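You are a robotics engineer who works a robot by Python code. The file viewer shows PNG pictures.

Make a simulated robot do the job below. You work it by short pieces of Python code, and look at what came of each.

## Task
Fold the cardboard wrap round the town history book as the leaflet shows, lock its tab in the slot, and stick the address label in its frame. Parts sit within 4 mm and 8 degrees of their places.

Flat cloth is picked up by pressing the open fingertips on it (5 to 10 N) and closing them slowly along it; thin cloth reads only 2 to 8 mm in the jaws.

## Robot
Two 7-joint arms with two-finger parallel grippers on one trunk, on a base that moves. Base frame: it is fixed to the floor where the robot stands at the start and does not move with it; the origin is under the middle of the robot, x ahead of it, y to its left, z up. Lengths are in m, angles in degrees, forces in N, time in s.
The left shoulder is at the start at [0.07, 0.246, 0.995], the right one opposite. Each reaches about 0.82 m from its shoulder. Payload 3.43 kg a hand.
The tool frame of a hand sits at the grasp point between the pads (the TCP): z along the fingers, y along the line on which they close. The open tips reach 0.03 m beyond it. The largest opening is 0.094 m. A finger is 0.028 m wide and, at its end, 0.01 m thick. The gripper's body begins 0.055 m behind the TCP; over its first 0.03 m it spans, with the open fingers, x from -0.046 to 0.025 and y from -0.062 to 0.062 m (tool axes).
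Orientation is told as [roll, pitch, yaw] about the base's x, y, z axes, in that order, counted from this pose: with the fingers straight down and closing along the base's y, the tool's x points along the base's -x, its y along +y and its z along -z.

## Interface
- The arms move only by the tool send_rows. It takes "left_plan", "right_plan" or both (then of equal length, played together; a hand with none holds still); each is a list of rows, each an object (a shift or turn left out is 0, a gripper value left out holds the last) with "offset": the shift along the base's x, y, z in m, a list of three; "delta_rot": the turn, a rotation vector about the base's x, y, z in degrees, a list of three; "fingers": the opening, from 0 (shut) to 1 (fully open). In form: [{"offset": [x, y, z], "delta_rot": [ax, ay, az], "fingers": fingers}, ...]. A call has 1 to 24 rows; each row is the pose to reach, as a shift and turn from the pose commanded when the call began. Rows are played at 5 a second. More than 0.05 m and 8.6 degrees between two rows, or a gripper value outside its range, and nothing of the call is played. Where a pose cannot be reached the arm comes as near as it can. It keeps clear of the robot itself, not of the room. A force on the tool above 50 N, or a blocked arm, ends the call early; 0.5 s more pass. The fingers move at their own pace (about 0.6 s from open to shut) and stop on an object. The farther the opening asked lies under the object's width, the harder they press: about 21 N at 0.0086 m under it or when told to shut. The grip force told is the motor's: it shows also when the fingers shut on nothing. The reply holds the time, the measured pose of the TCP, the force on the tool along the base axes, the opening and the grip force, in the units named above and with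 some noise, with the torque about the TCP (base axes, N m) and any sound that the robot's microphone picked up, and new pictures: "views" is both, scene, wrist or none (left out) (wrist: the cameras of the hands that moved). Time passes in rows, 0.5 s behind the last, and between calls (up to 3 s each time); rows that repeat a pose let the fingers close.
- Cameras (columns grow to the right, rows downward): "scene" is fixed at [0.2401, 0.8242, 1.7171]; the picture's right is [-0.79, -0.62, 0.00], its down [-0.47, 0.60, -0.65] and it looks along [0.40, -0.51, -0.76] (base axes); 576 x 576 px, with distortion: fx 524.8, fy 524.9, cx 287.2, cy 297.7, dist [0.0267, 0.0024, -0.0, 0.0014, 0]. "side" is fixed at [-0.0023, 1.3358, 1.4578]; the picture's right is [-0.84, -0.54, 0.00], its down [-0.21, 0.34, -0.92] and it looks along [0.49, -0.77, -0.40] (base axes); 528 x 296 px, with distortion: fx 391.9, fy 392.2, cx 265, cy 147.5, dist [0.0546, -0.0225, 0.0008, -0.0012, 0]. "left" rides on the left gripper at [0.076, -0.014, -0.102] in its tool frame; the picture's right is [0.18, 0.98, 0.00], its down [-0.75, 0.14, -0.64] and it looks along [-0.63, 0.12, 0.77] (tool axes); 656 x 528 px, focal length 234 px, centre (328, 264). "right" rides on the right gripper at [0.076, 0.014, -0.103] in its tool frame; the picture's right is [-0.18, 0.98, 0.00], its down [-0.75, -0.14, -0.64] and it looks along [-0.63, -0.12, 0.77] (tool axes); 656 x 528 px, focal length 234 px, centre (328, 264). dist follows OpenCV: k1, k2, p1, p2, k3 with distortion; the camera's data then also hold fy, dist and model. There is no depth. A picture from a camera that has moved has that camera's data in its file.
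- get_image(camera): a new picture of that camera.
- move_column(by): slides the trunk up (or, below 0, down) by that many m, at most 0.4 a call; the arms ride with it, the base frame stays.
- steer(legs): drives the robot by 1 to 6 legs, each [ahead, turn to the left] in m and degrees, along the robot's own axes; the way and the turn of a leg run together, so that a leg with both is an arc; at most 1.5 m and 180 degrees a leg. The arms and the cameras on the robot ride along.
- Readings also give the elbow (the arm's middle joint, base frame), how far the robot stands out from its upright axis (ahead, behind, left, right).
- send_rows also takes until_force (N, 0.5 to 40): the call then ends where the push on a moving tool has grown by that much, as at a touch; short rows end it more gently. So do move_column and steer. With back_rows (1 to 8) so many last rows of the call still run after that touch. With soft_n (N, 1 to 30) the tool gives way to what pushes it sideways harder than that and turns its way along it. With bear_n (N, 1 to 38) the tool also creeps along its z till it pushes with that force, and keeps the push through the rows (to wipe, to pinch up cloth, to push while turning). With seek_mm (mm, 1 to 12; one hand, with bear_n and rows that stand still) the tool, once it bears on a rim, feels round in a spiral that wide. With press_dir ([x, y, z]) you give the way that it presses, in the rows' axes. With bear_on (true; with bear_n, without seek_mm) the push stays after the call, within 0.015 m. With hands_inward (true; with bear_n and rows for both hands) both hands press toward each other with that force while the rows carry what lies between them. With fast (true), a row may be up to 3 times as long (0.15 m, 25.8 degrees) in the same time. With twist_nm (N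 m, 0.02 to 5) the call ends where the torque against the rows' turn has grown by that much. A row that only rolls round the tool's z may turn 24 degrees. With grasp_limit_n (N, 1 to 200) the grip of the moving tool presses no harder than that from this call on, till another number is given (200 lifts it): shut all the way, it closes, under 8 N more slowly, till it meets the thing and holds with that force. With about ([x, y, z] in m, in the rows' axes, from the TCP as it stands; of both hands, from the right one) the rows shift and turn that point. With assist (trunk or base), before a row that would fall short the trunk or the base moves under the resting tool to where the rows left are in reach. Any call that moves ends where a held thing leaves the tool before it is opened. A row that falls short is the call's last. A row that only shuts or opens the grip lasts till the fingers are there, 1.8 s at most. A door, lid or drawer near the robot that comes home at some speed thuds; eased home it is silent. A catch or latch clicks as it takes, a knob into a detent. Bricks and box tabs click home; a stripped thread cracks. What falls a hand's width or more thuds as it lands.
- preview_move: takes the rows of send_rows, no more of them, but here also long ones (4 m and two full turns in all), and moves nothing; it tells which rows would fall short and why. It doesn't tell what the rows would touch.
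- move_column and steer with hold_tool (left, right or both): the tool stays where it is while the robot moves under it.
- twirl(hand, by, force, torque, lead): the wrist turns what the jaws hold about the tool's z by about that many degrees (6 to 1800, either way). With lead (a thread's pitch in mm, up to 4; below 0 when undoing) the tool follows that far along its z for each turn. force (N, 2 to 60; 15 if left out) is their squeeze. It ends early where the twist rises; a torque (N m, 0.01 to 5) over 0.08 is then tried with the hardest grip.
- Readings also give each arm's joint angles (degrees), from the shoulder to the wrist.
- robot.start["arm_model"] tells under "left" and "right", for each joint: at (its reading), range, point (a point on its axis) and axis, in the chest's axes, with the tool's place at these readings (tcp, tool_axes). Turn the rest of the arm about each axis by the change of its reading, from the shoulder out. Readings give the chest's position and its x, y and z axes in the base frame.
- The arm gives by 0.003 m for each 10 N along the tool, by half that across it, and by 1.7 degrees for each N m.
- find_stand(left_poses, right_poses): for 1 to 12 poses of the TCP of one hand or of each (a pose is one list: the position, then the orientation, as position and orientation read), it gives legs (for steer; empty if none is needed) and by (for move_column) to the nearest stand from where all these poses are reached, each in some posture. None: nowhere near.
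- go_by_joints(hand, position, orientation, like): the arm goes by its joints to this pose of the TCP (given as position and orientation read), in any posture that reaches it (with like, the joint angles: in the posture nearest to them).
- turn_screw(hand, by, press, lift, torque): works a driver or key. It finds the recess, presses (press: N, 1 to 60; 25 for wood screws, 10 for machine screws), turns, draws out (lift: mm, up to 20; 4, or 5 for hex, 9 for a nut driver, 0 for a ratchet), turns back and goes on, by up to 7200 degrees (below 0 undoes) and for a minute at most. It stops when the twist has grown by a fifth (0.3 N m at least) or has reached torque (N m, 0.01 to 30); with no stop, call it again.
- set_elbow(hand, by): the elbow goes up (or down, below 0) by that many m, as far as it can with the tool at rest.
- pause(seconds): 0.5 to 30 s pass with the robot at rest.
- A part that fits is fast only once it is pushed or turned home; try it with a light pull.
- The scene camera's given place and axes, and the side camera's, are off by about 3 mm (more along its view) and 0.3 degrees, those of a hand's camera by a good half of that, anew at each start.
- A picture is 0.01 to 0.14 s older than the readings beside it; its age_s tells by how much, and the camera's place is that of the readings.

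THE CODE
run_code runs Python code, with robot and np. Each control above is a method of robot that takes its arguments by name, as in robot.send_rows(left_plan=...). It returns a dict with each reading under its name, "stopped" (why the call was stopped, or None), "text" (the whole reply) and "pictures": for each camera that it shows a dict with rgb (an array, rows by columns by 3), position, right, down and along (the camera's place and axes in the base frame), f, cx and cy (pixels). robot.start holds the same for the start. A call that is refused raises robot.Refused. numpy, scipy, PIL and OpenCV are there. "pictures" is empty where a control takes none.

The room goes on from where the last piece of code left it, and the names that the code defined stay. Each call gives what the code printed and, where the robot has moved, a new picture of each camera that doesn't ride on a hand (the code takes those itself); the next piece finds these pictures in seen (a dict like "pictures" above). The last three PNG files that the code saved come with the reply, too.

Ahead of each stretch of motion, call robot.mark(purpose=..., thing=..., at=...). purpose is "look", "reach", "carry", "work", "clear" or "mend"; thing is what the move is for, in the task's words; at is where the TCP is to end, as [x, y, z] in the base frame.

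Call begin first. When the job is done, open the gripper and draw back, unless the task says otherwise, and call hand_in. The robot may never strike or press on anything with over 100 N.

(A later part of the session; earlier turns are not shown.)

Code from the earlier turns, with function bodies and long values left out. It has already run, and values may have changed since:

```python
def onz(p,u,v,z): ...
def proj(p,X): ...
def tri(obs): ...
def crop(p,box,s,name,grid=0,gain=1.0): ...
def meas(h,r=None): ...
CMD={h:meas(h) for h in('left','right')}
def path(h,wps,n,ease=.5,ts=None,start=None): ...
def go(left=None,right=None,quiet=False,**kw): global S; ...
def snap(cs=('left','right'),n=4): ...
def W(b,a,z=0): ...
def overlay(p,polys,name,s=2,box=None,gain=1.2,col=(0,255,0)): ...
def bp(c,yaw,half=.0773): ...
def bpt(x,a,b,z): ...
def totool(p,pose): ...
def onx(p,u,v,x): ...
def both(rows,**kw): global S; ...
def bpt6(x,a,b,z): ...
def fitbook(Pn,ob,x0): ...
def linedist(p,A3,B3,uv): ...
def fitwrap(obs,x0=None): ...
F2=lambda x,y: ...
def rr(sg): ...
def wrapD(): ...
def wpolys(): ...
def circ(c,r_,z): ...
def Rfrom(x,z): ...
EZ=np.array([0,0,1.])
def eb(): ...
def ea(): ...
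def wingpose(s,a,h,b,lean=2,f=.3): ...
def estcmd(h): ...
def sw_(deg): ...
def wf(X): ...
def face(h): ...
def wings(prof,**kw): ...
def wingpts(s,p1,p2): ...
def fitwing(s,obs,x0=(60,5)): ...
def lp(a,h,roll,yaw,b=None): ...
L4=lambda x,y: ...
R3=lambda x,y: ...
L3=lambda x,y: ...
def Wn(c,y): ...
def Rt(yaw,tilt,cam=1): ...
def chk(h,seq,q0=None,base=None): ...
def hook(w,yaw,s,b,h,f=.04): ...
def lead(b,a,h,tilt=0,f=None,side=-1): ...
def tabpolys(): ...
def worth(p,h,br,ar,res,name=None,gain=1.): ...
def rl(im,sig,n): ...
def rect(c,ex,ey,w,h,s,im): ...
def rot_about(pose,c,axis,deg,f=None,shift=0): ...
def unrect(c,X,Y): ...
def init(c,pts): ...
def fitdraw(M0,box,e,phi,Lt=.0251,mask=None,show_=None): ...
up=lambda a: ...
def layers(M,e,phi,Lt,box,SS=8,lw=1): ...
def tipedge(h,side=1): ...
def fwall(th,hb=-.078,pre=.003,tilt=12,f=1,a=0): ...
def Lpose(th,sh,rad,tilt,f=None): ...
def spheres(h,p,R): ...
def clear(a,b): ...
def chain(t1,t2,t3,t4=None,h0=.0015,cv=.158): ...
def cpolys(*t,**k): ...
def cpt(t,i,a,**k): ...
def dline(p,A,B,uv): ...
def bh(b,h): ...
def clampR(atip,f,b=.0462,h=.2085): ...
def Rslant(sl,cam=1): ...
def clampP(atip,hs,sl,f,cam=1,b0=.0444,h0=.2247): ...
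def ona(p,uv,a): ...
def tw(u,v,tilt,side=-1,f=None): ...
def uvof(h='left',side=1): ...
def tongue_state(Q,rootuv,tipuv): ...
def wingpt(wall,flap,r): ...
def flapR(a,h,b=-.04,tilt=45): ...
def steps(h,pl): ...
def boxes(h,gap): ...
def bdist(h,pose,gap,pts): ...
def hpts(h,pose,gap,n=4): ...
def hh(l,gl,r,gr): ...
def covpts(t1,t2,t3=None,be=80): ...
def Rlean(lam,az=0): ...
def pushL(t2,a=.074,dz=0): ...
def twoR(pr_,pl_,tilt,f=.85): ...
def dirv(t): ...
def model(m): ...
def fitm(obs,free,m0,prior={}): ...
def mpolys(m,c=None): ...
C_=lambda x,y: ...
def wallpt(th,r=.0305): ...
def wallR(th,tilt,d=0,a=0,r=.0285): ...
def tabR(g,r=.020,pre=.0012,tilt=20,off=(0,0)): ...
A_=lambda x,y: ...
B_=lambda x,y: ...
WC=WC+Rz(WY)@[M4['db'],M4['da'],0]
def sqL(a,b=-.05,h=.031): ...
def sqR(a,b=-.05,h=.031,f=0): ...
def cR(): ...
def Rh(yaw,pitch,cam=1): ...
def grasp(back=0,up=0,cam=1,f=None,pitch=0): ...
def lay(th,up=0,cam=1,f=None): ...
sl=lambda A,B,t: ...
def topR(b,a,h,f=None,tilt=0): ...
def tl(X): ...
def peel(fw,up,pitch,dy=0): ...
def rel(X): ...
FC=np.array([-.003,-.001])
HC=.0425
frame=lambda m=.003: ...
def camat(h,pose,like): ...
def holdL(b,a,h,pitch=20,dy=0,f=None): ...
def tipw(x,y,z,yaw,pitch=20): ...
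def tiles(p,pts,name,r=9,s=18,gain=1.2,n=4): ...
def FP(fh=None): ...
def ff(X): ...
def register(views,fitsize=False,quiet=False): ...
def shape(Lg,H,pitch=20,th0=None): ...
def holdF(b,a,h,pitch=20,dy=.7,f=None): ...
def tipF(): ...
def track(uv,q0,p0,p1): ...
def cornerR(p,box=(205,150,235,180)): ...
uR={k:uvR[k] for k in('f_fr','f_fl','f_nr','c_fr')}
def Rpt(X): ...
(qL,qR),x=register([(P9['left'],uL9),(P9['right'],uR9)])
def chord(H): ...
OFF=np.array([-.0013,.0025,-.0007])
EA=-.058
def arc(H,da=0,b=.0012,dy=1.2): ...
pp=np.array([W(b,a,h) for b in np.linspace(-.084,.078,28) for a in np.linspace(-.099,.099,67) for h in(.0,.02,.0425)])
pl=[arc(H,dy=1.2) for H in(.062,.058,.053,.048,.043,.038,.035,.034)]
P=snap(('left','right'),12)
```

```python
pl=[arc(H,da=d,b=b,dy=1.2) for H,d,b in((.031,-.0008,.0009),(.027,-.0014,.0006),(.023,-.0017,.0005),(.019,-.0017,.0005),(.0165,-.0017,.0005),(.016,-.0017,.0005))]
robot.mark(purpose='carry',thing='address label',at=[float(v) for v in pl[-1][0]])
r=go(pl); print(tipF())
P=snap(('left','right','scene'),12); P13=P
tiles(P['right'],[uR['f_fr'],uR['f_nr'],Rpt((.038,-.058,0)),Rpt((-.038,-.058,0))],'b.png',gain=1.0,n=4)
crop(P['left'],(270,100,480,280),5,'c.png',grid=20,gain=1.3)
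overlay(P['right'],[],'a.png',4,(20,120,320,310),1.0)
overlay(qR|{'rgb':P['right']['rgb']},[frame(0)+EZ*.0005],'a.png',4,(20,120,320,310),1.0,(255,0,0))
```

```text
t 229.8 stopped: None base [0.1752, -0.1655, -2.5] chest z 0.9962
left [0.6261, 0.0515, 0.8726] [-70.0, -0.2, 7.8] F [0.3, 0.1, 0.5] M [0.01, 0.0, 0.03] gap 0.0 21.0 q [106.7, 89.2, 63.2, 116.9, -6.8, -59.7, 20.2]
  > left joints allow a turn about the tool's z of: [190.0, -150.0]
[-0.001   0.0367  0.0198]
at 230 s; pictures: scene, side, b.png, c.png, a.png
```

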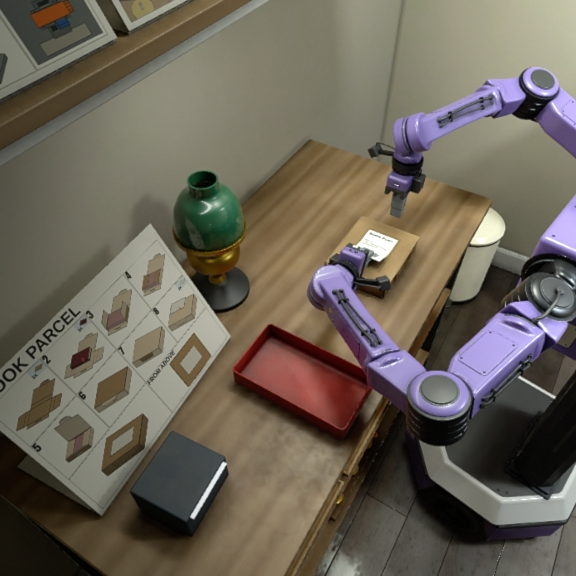

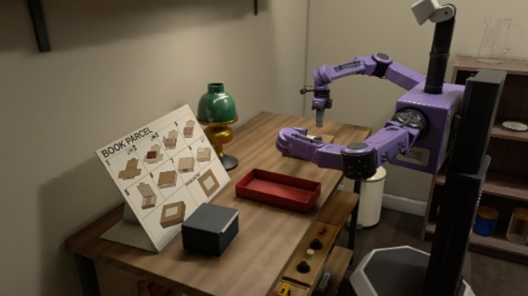

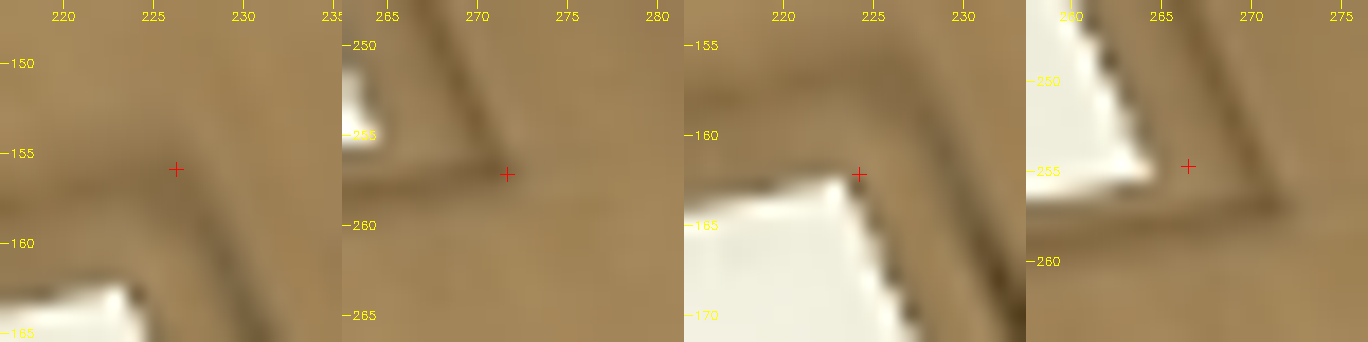

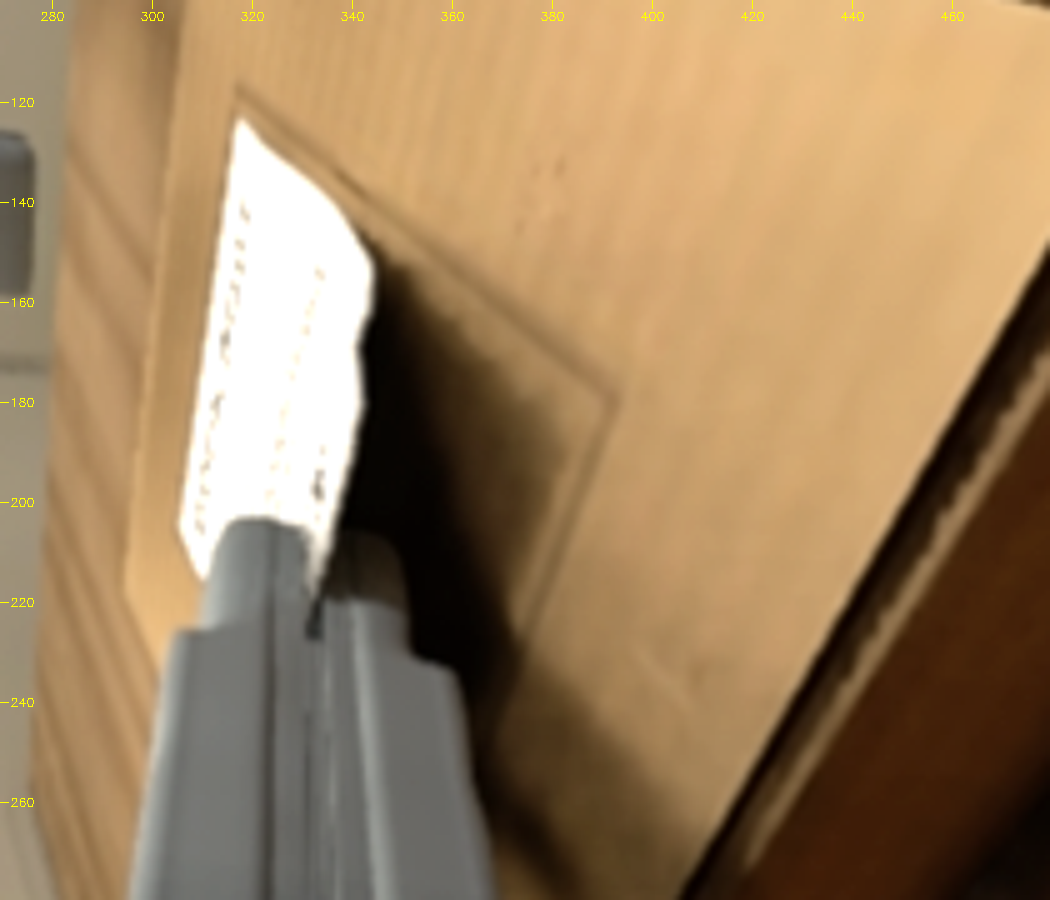

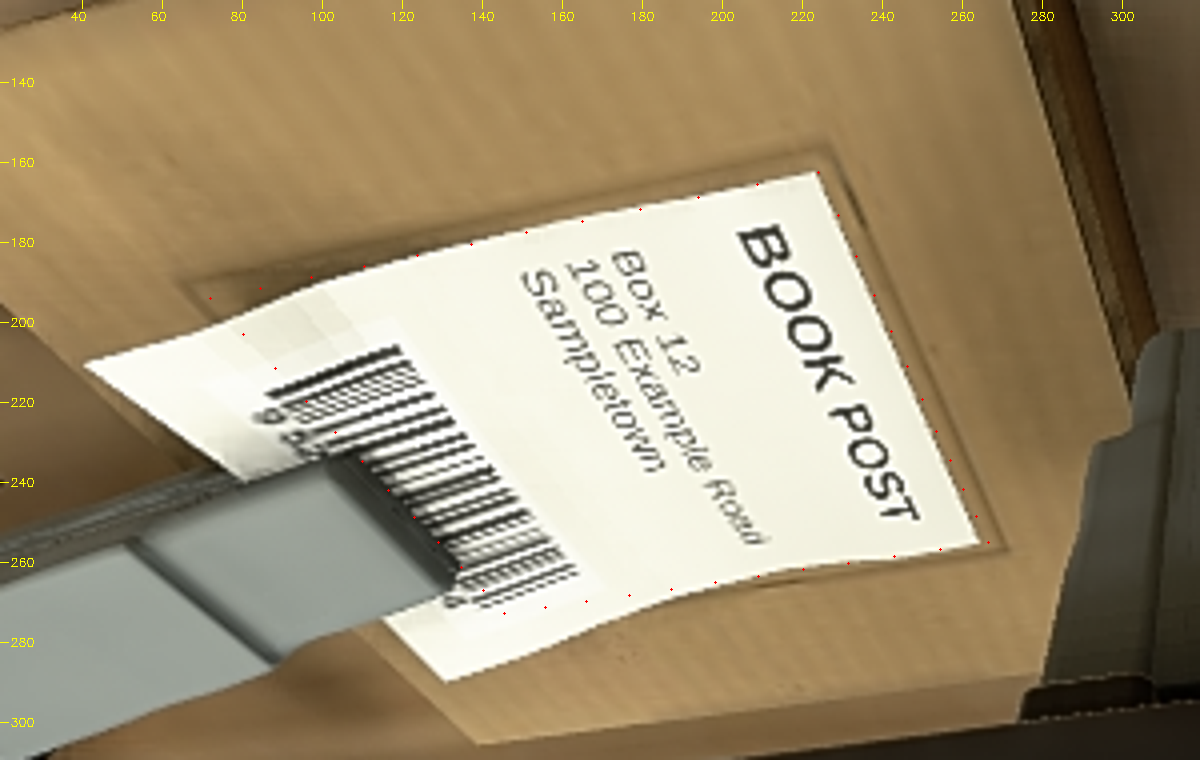

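```python
uL13=dict(f_nr=(316.8,117.3),f_nl=(392.8,179.5),A=(317.5,122.5),B=(305,205),D=(342.6,181))
uR13={**uR,'A':(264.8,255.4),'B':(223.8,162.2),'D':(131,290),'C':(40,210.4)}
tiles(P13['left'],list(uL13.values()),'a.png',gain=1.0,n=5,s=13)
(qL,qR),x=register([(P13['left'],uL13),(P13['right'],uR13)])
for k in 'ABD':
    X,e=tri([(qL,*uL13[k]),(qR,*uR13[k])]); print(k,ff(X),e)
for h in(.022,.024,.026): print(h,[ff(onz(qR,*uR13[k],.8+HC+h)).tolist() for k in 'CD'])
print('cam shift L',wf(qL['position'])-wf(P13['left']['position']),'R',wf(qR['position'])-wf(P13['right']['position']))
p,R=meas('right'); print('R tip',ff(p+R@[0,0,.03]),ff(CMD['right'][0]+CMD['right'][1]@[0,0,.03]))
print('R tip px pred',proj(P13['right'],np.array([p+R@[.014,0,.03]])))
```

```text
rms 0.39 x [ 0.0005  0.0006  0.0003  0.0036  0.0019  0.0039  0.0012  0.001   0.0002
 -0.002  -0.0058 -0.0001  0.0413  0.0613]
A [-0.0383 -0.0566  0.0004] [0.0002, 0.0002]
B [ 0.0384 -0.058   0.0009] [0.0002, 0.0002]
D [-0.0367  0.0547  0.0235] [0.0001, 0.0001]
0.022 [[0.0371, 0.0614, 0.022], [-0.0381, 0.0569, 0.022]]
0.024 [[0.0376, 0.0584, 0.024], [-0.0365, 0.054, 0.024]]
0.026 [[0.0382, 0.0555, 0.026], [-0.0348, 0.0511, 0.026]]
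cam shift L [ 0.0006  0.0004 -0.0005] R [-0.0011 -0.001   0.0005]
R tip [-0.0021 -0.1152  0.0233] [ 0.     -0.117   0.0235]
R tip px pred [[319.45459831 203.14082461]]
at 230 s; pictures: a.png
```

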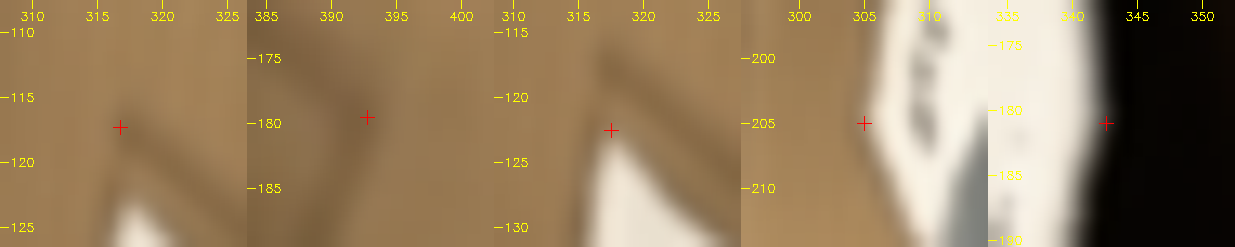

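```python
def topF(b,a,h,f=None): return topR(FC[0]+b+.001,FC[1]+a+.001,HC+h,f)
def tipRF(): p,R=meas('right'); return ff(p+R@[0,0,.03])
pr=path('right',[topF(0,-.065,.018),topF(0,-.046,.011),topF(0,-.045,.003)],9,ease=.7)
print(hh(CMD['left'],0,pr[-1],0))
robot.mark(purpose='reach',thing='address label',at=[float(v) for v in pr[-1][0]])
r=go(right=pr); print(tipRF())
robot.mark(purpose='work',thing='address label',at=[float(v) for v in topF(0,-.045,0)[0]])
r=go(right=[pr[-1]]*4,bear_n=8,bear_on=True); print(tipRF())
P=snap(('left','right'),8); P14=P
crop(P['left'],(230,90,440,270),5,'c.png',grid=20,gain=1.0)
crop(P['right'],(100,80,440,320),4,'a.png',grid=20,gain=1.0)
```

```text
0.060231229205525545
t 232.3 stopped: None base [0.1752, -0.1655, -2.5] chest z 0.9955
right [0.6376, -0.0557, 0.8757] [-0.7, 0.0, -173.5] F [0.0, -0.5, 1.0] M [-0.02, -0.02, -0.02] gap 0.0 16.7 q [108.5, -4.6, 80.9, 72.5, -37.0, -102.8, -81.9]
  > right joints allow a turn about the tool's z of: [160.0, -120.0]
[-0.0024 -0.0426  0.0032]
t 233.2 stopped: None base [0.1752, -0.1655, -2.5] chest z 0.9947
right [0.6394, -0.0561, 0.8749] [-0.9, 0.1, -173.6] F [-0.5, -1.2, 9.0] M [-0.07, 0.1, 0.07] gap 0.0 16.0 q [108.1, -4.7, 80.6, 72.4, -37.4, -102.3, -82.2]
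  > right joints allow a turn about the tool's z of: [150.0, -120.0]
[-0.0006 -0.0431  0.0024]
at 233 s; pictures: scene, side, c.png, a.png
```

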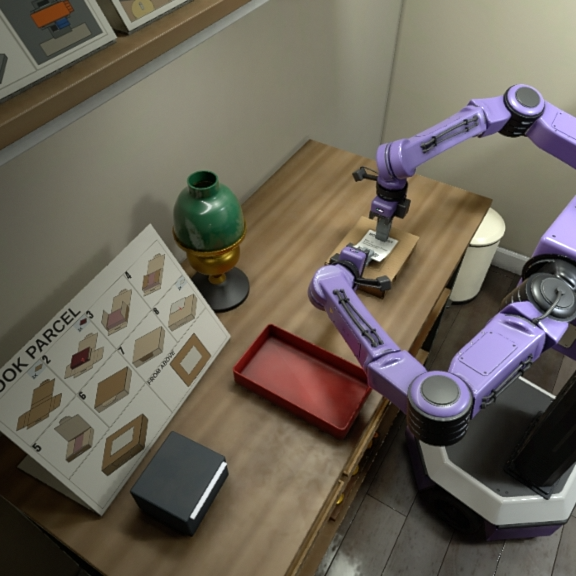

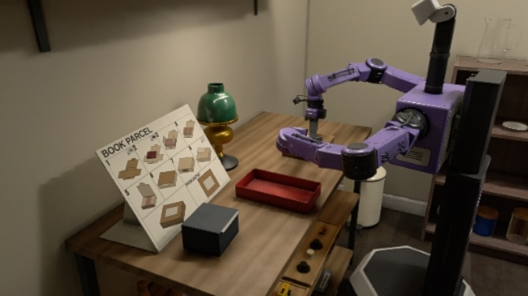

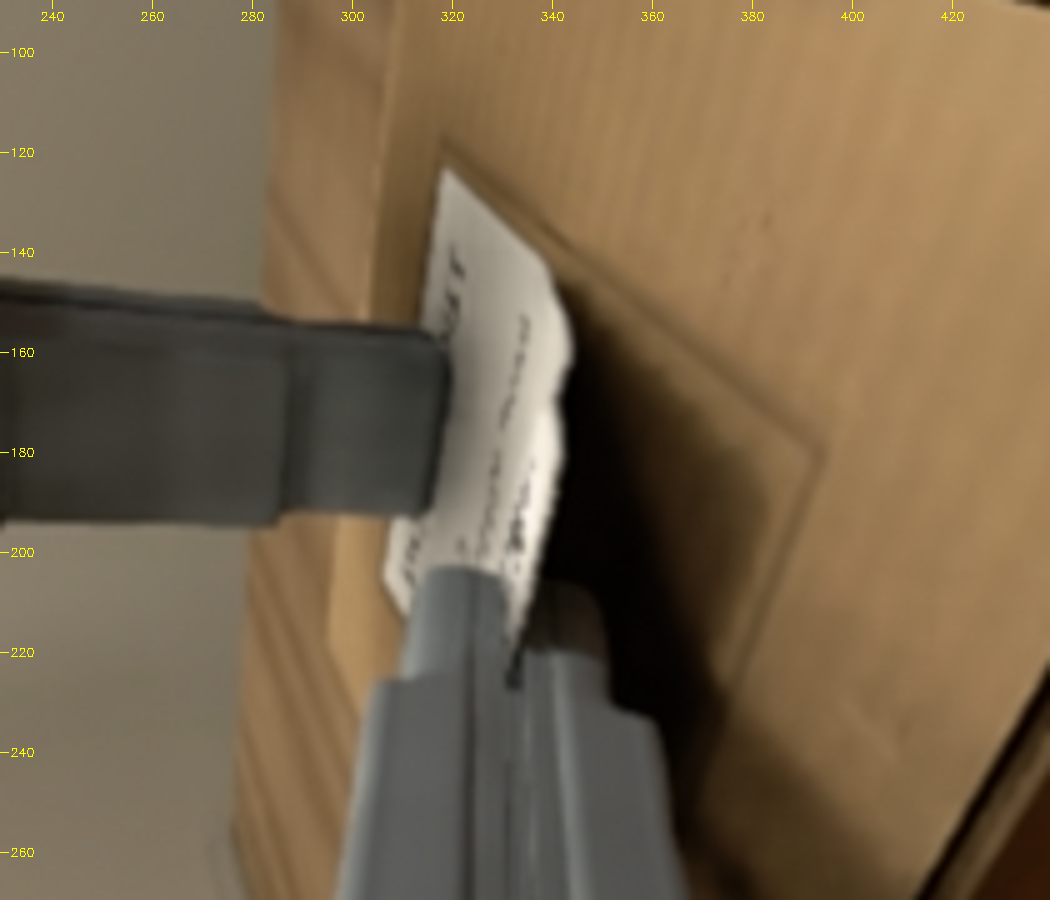

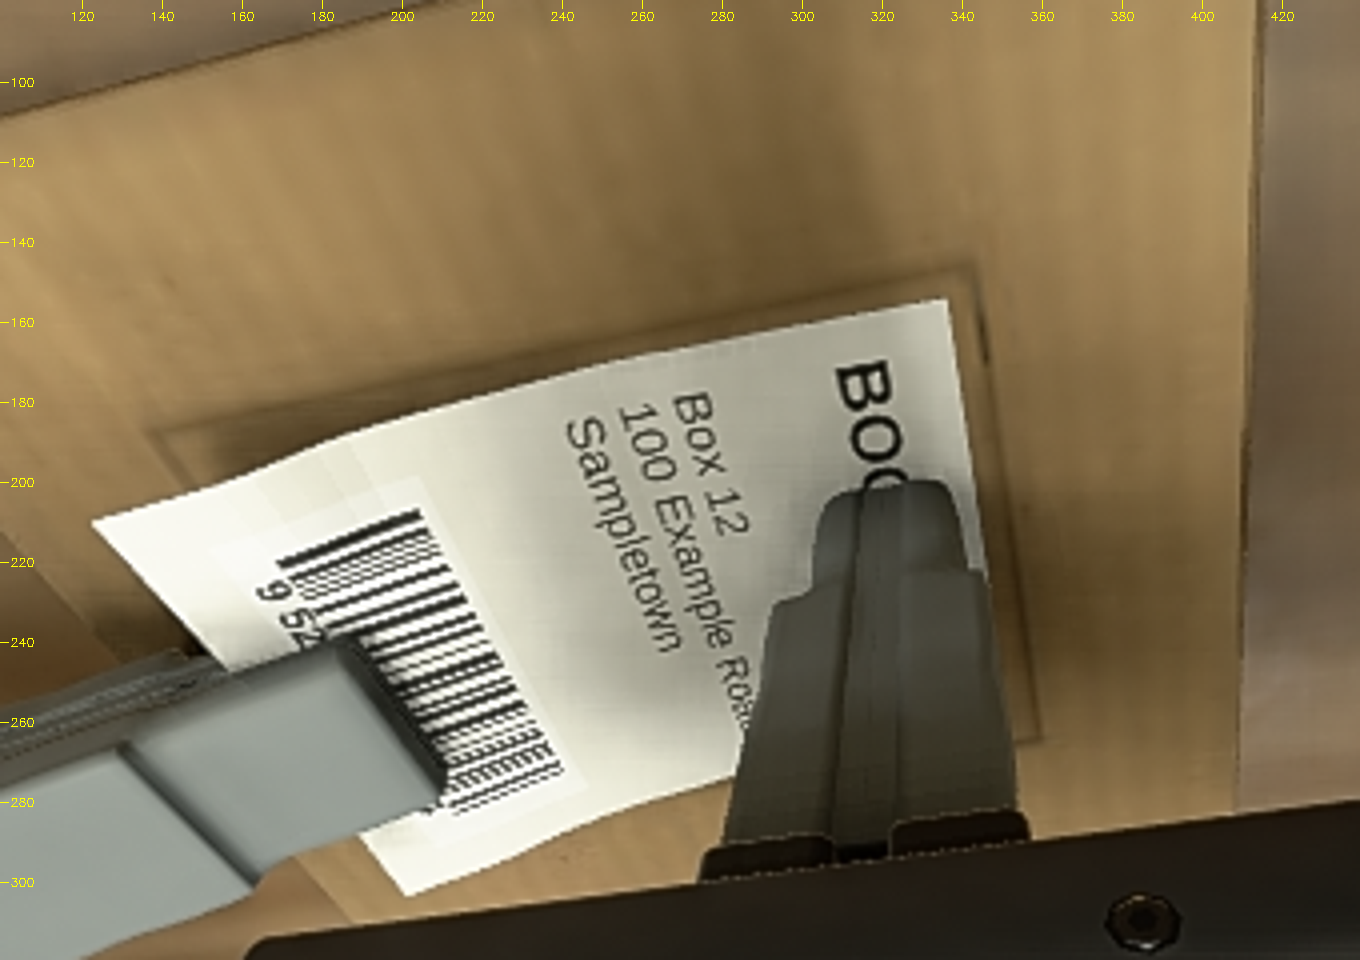

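```python
c=ff(CMD['left'][0]+CMD['left'][1]@[0,0,.03]); print(c)
f=.085
pl=[holdF(c[0],c[1],c[2],dy=1.2,f=f)]+[holdF(c[0],c[1]+d,c[2]+e,dy=1.2,f=f) for d,e in((.002,0),(.008,0),(.016,0),(.025,0),(.035,0),(.043,.0),(.047,.0))]
robot.mark(purpose='clear',thing='address label',at=[float(v) for v in pl[-1][0]])
r=go(pl); print(tipF(),r['right_ft_force'])
P=snap(('left','right'),8); P15=P
crop(P['left'],(230,70,440,270),5,'c.png',grid=20,gain=1.0)
crop(P['right'],(60,80,440,320),4,'a.png',grid=20,gain=1.0)
```

```text
[-0.0008  0.0377  0.0153]
t 235.7 stopped: None base [0.1752, -0.1655, -2.5] chest z 0.9945
left [0.6209, 0.0966, 0.872] [-70.2, -0.1, 7.9] F [-0.2, 0.6, 1.0] M [-0.01, 0.0, 0.03] gap 0.0086 0.1 q [107.6, 94.1, 63.4, 113.2, -3.9, -69.5, 21.7]
  > left joints allow a turn about the tool's z of: [190.0, -150.0]
[-0.001   0.082   0.0193] [-0.5, -0.3, 7.1]
at 236 s; pictures: scene, side, c.png, a.png
```

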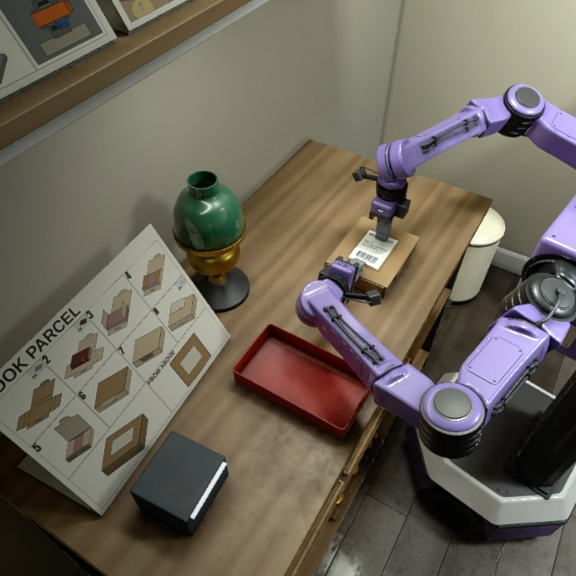

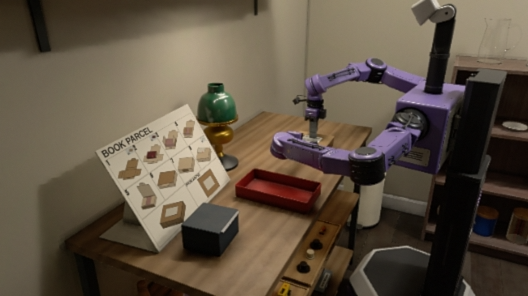

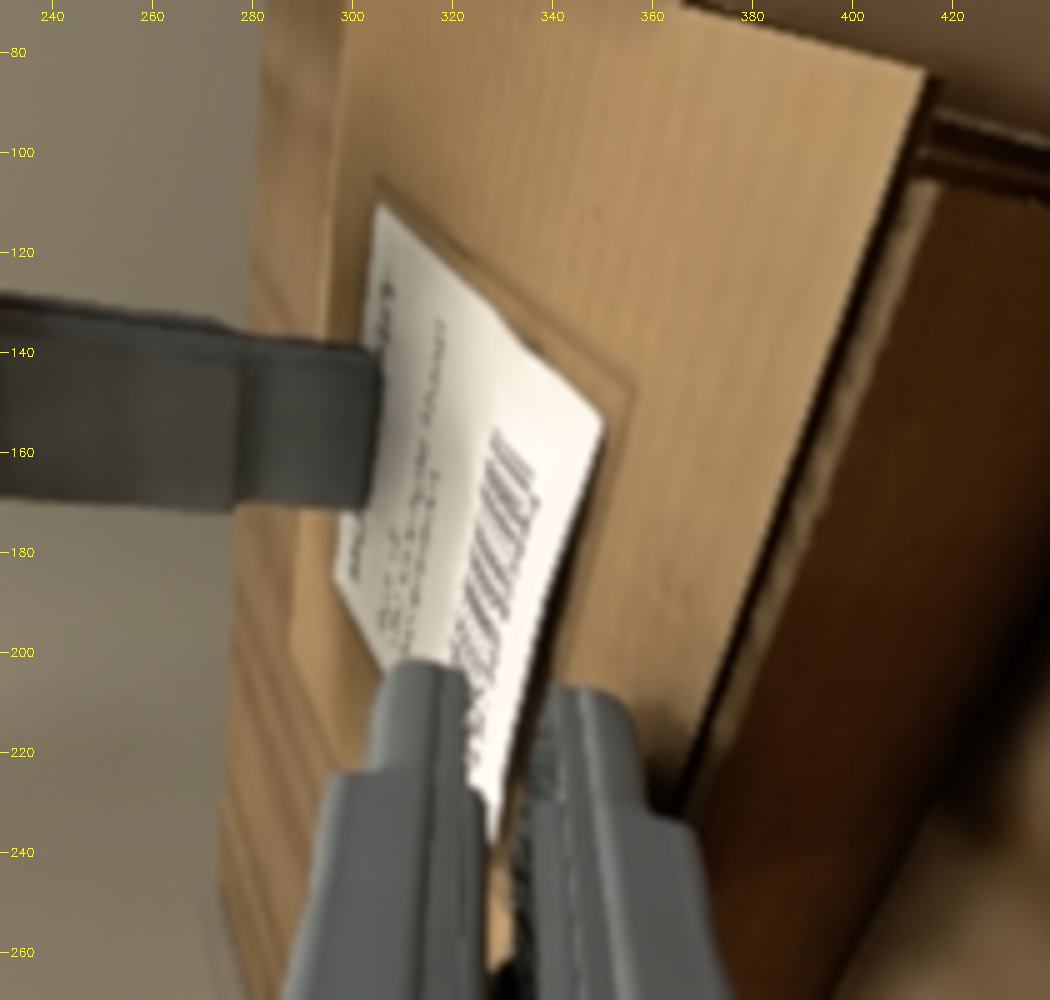

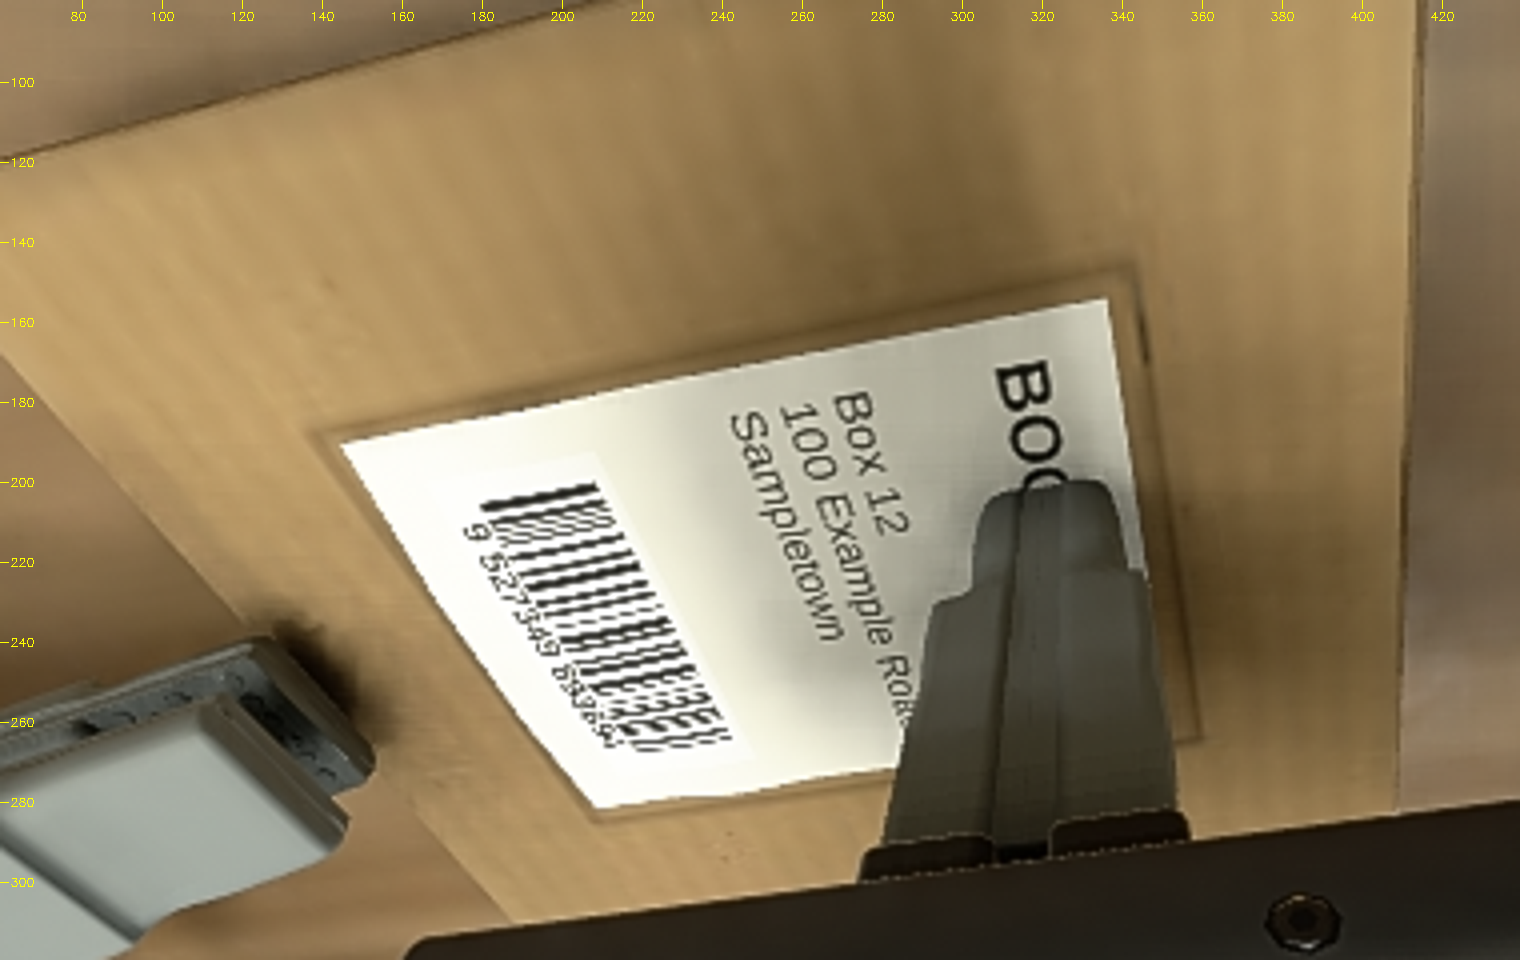

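```python
p,R=meas('right'); CMD['right']=(p,R)
pr=[(p+ea()*d,R,None) for d in(.0015,.003,.0045,.006,.006)]
robot.mark(purpose='work',thing='address label',at=[float(v) for v in pr[-1][0]])
r=go(right=pr,bear_n=7,bear_on=True); print(tipRF())
P=snap(('left','right'),8); P16=P
crop(P['left'],(230,70,440,270),5,'c.png',grid=20,gain=1.0)
crop(P['right'],(60,80,440,320),4,'a.png',grid=20,gain=1.0)
```

```text
t 236.8 stopped: None base [0.1752, -0.1655, -2.6] chest z 0.9945
right [0.6391, -0.0522, 0.8741] [-0.3, 0.2, -173.5] F [0.2, -4.6, 8.2] M [-0.21, 0.04, 0.07] gap 0.0 16.6 q [108.3, -5.7, 80.4, 71.5, -37.0, -102.6, -82.1]
  > right joints allow a turn about the tool's z of: [150.0, -120.0]
[-0.0004 -0.0395  0.0016]
at 237 s; pictures: scene, side, c.png, a.png
```

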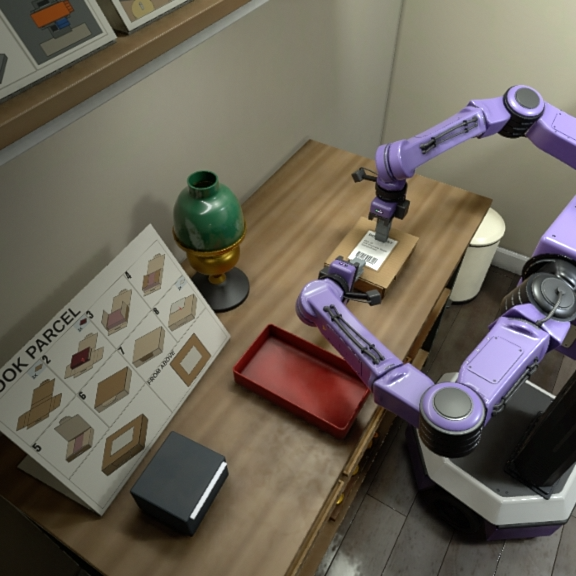

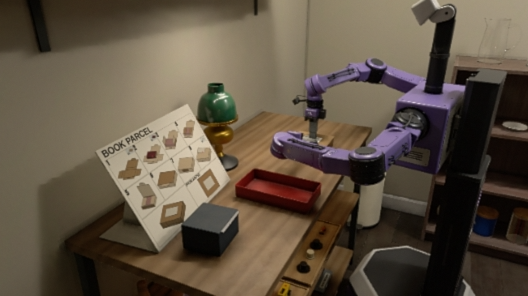

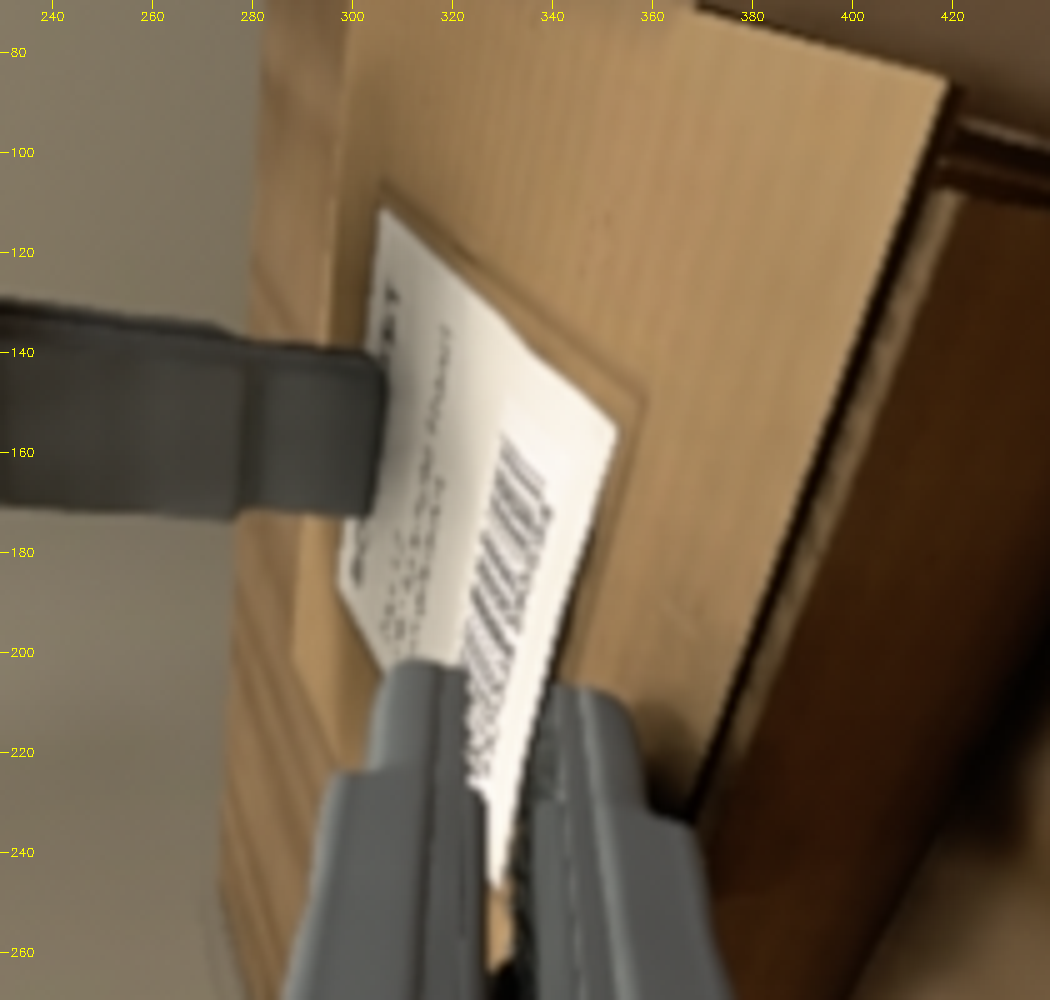

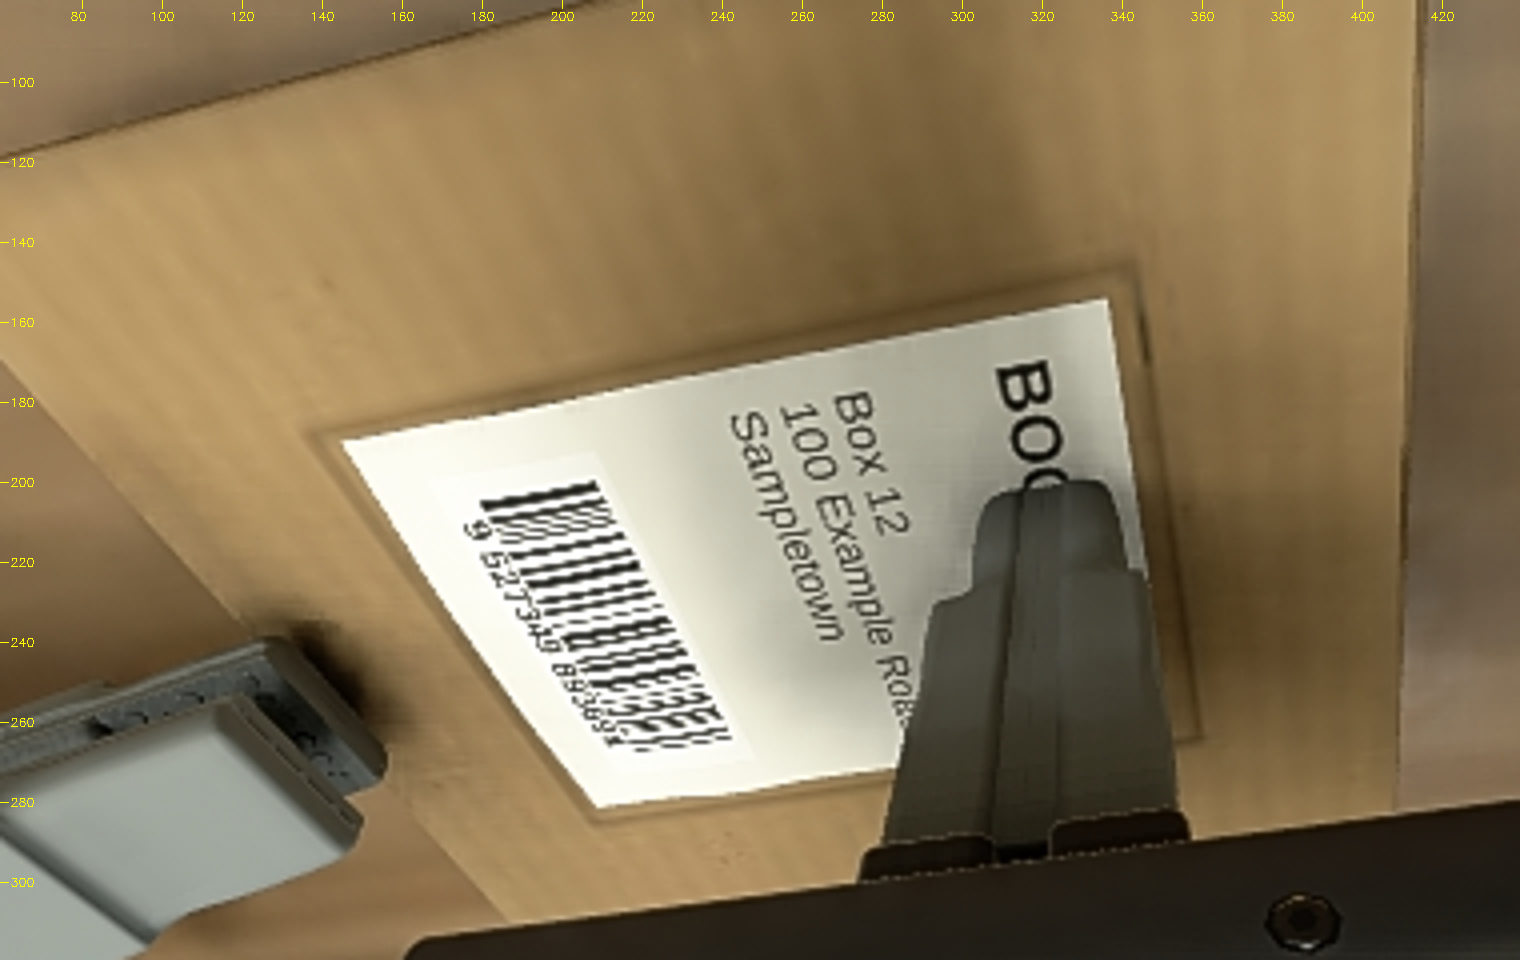

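```python
WC=WC+ea()*.0035
t=tipF(); print(t)
pl=[holdF(t[0],t[1]+d,t[2]-e,dy=1.2) for d,e in((.003,.003),(.005,.0065),(.005,.008),(.005,.008),(.005,.008))]
robot.mark(purpose='work',thing='cardboard wrap',at=[float(v) for v in pl[-1][0]])
r=go(pl[:2]); print(tipF())
r=go([pl[1]]*5,bear_n=8,bear_on=True,press_dir=[0,0,-1]); print(tipF(),r['right_ft_force'])
P=snap(('left','right'),8); P17=P
crop(P['left'],(230,70,440,270),5,'c.png',grid=20,gain=1.0)
crop(P['right'],(60,80,440,320),4,'a.png',grid=20,gain=1.0)
```

```text
[-0.0016  0.0794  0.0206]
t 238.3 stopped: None base [0.1752, -0.1655, -2.5] chest z 0.9945
left [0.6194, 0.0996, 0.8703] [-70.1, -0.1, 7.9] F [0.2, -0.5, 0.7] M [0.0, 0.0, 0.0] gap 0.0086 0.0 q [107.5, 94.5, 63.2, 113.0, -3.8, -70.1, 21.5]
  > left joints allow a turn about the tool's z of: [190.0, -150.0]
[-0.0021  0.0817  0.0176]
t 239.6 stopped: None base [0.1752, -0.1655, -2.5] chest z 0.9949
left [0.6207, 0.1024, 0.8664] [-70.6, -0.2, 8.0] F [0.6, 0.4, 7.6] M [-0.14, -0.04, -0.06] gap 0.0072 0.0 q [107.2, 94.3, 62.5, 112.5, -3.0, -69.9, 19.9]
  > left joints allow a turn about the tool's z of: [190.0, -150.0]
[-0.0005  0.0842  0.0139] [1.1, -4.2, 6.9]
at 240 s; pictures: scene, side, c.png, a.png
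```

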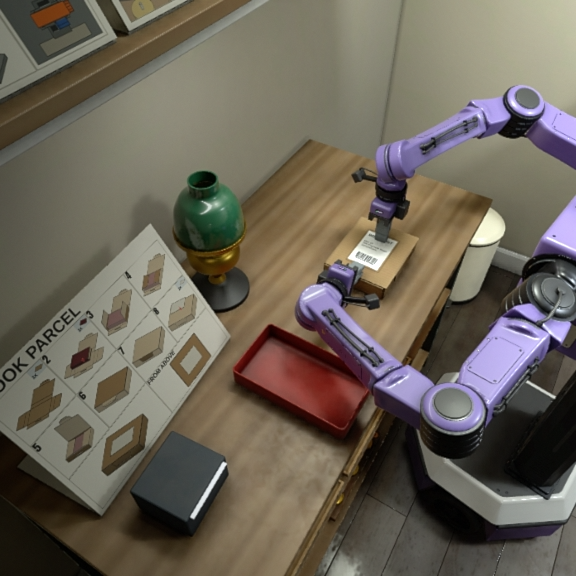

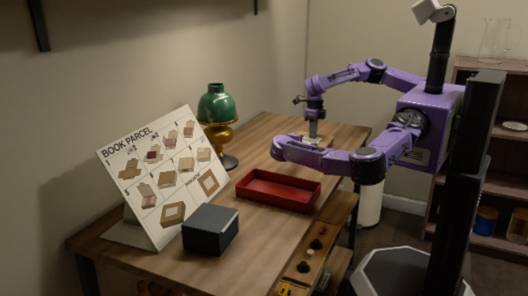

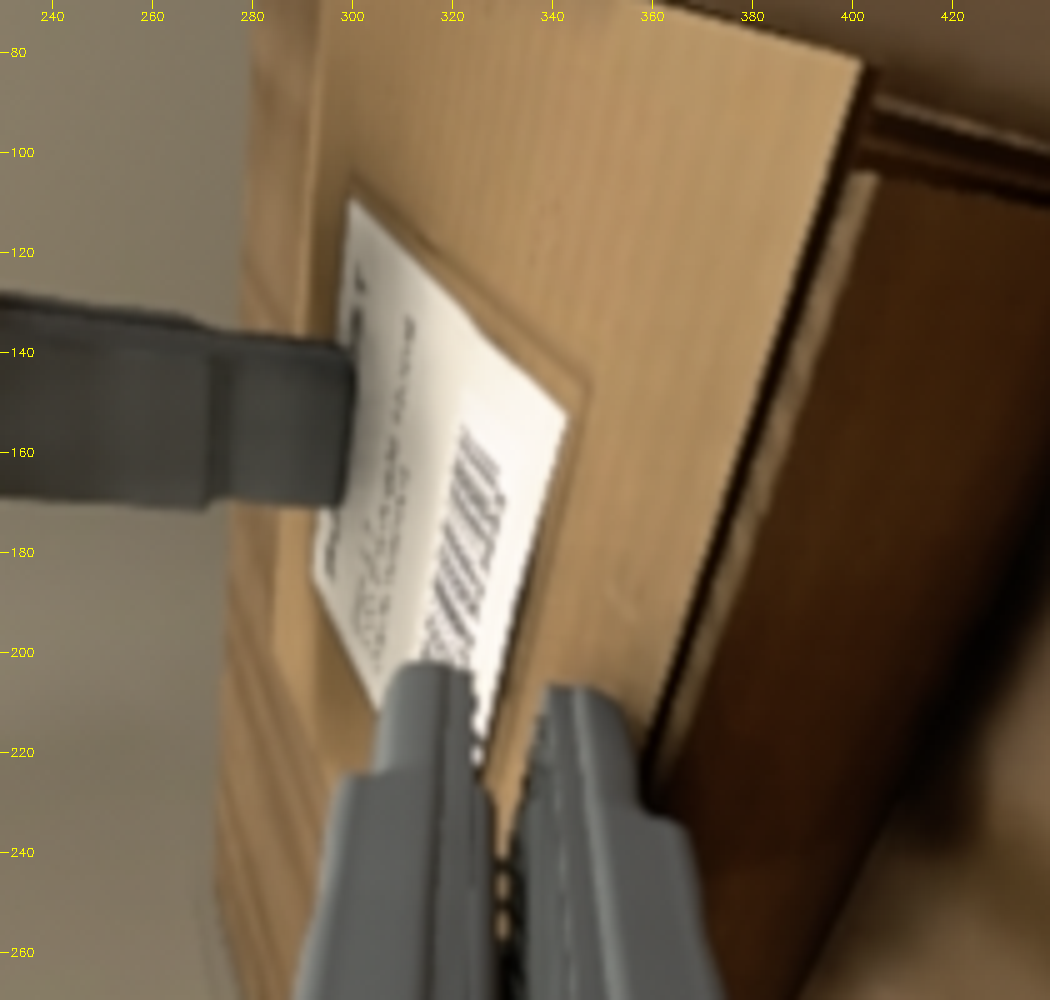

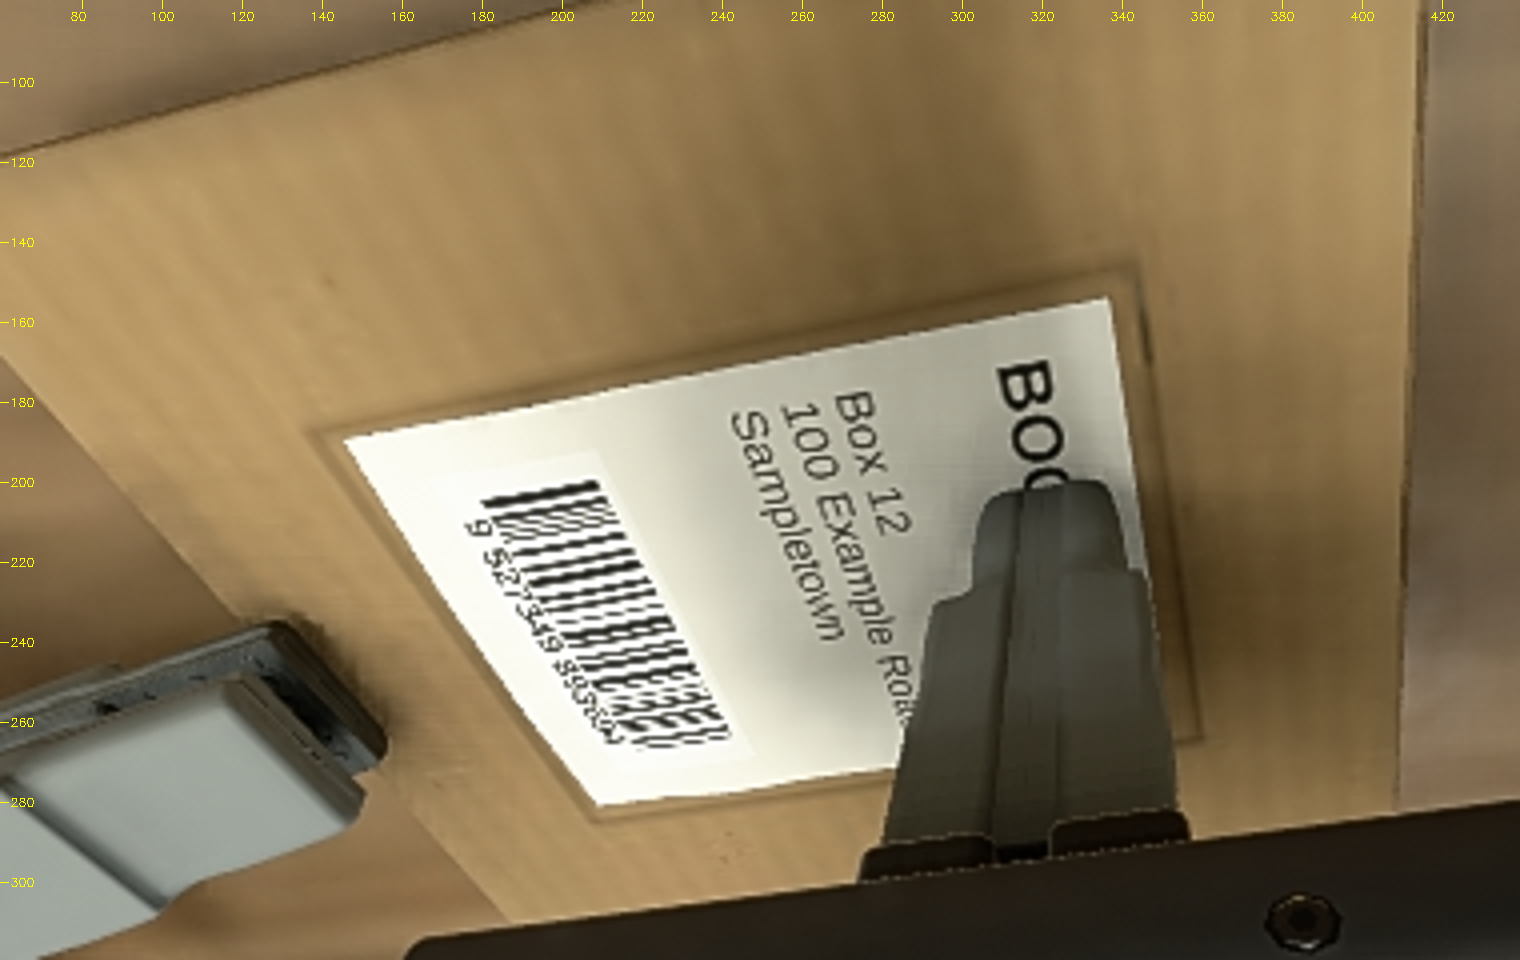

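```python
p,R=meas('right'); CMD['right']=(p,R)
pr=[(p+ea()*d,R,None) for d in(.002,.004,.006,.0075)]
robot.mark(purpose='work',thing='address label',at=[float(v) for v in pr[-1][0]])
r=go(right=pr,bear_n=7,bear_on=True); print(tipRF(),r['left_ft_force'],tipF())
P=snap(('left','right'),8); P18=P
crop(P['right'],(60,80,440,320),4,'a.png',grid=20,gain=1.0)
```

```text
t 241.0 stopped: None base [0.1752, -0.1655, -2.5] chest z 0.9948
right [0.6379, -0.045, 0.873] [-0.2, 0.1, -173.5] F [0.3, -6.0, 7.3] M [-0.19, 0.04, 0.05] gap 0.0 16.3 q [108.3, -7.3, 80.3, 69.8, -36.7, -102.9, -82.2]
  > right joints allow a turn about the tool's z of: [140.0, -120.0]
[-0.0008 -0.0358  0.0005] [0.6, 1.8, 5.6] [-0.0005  0.0845  0.0141]
at 241 s; pictures: scene, side, a.png
```

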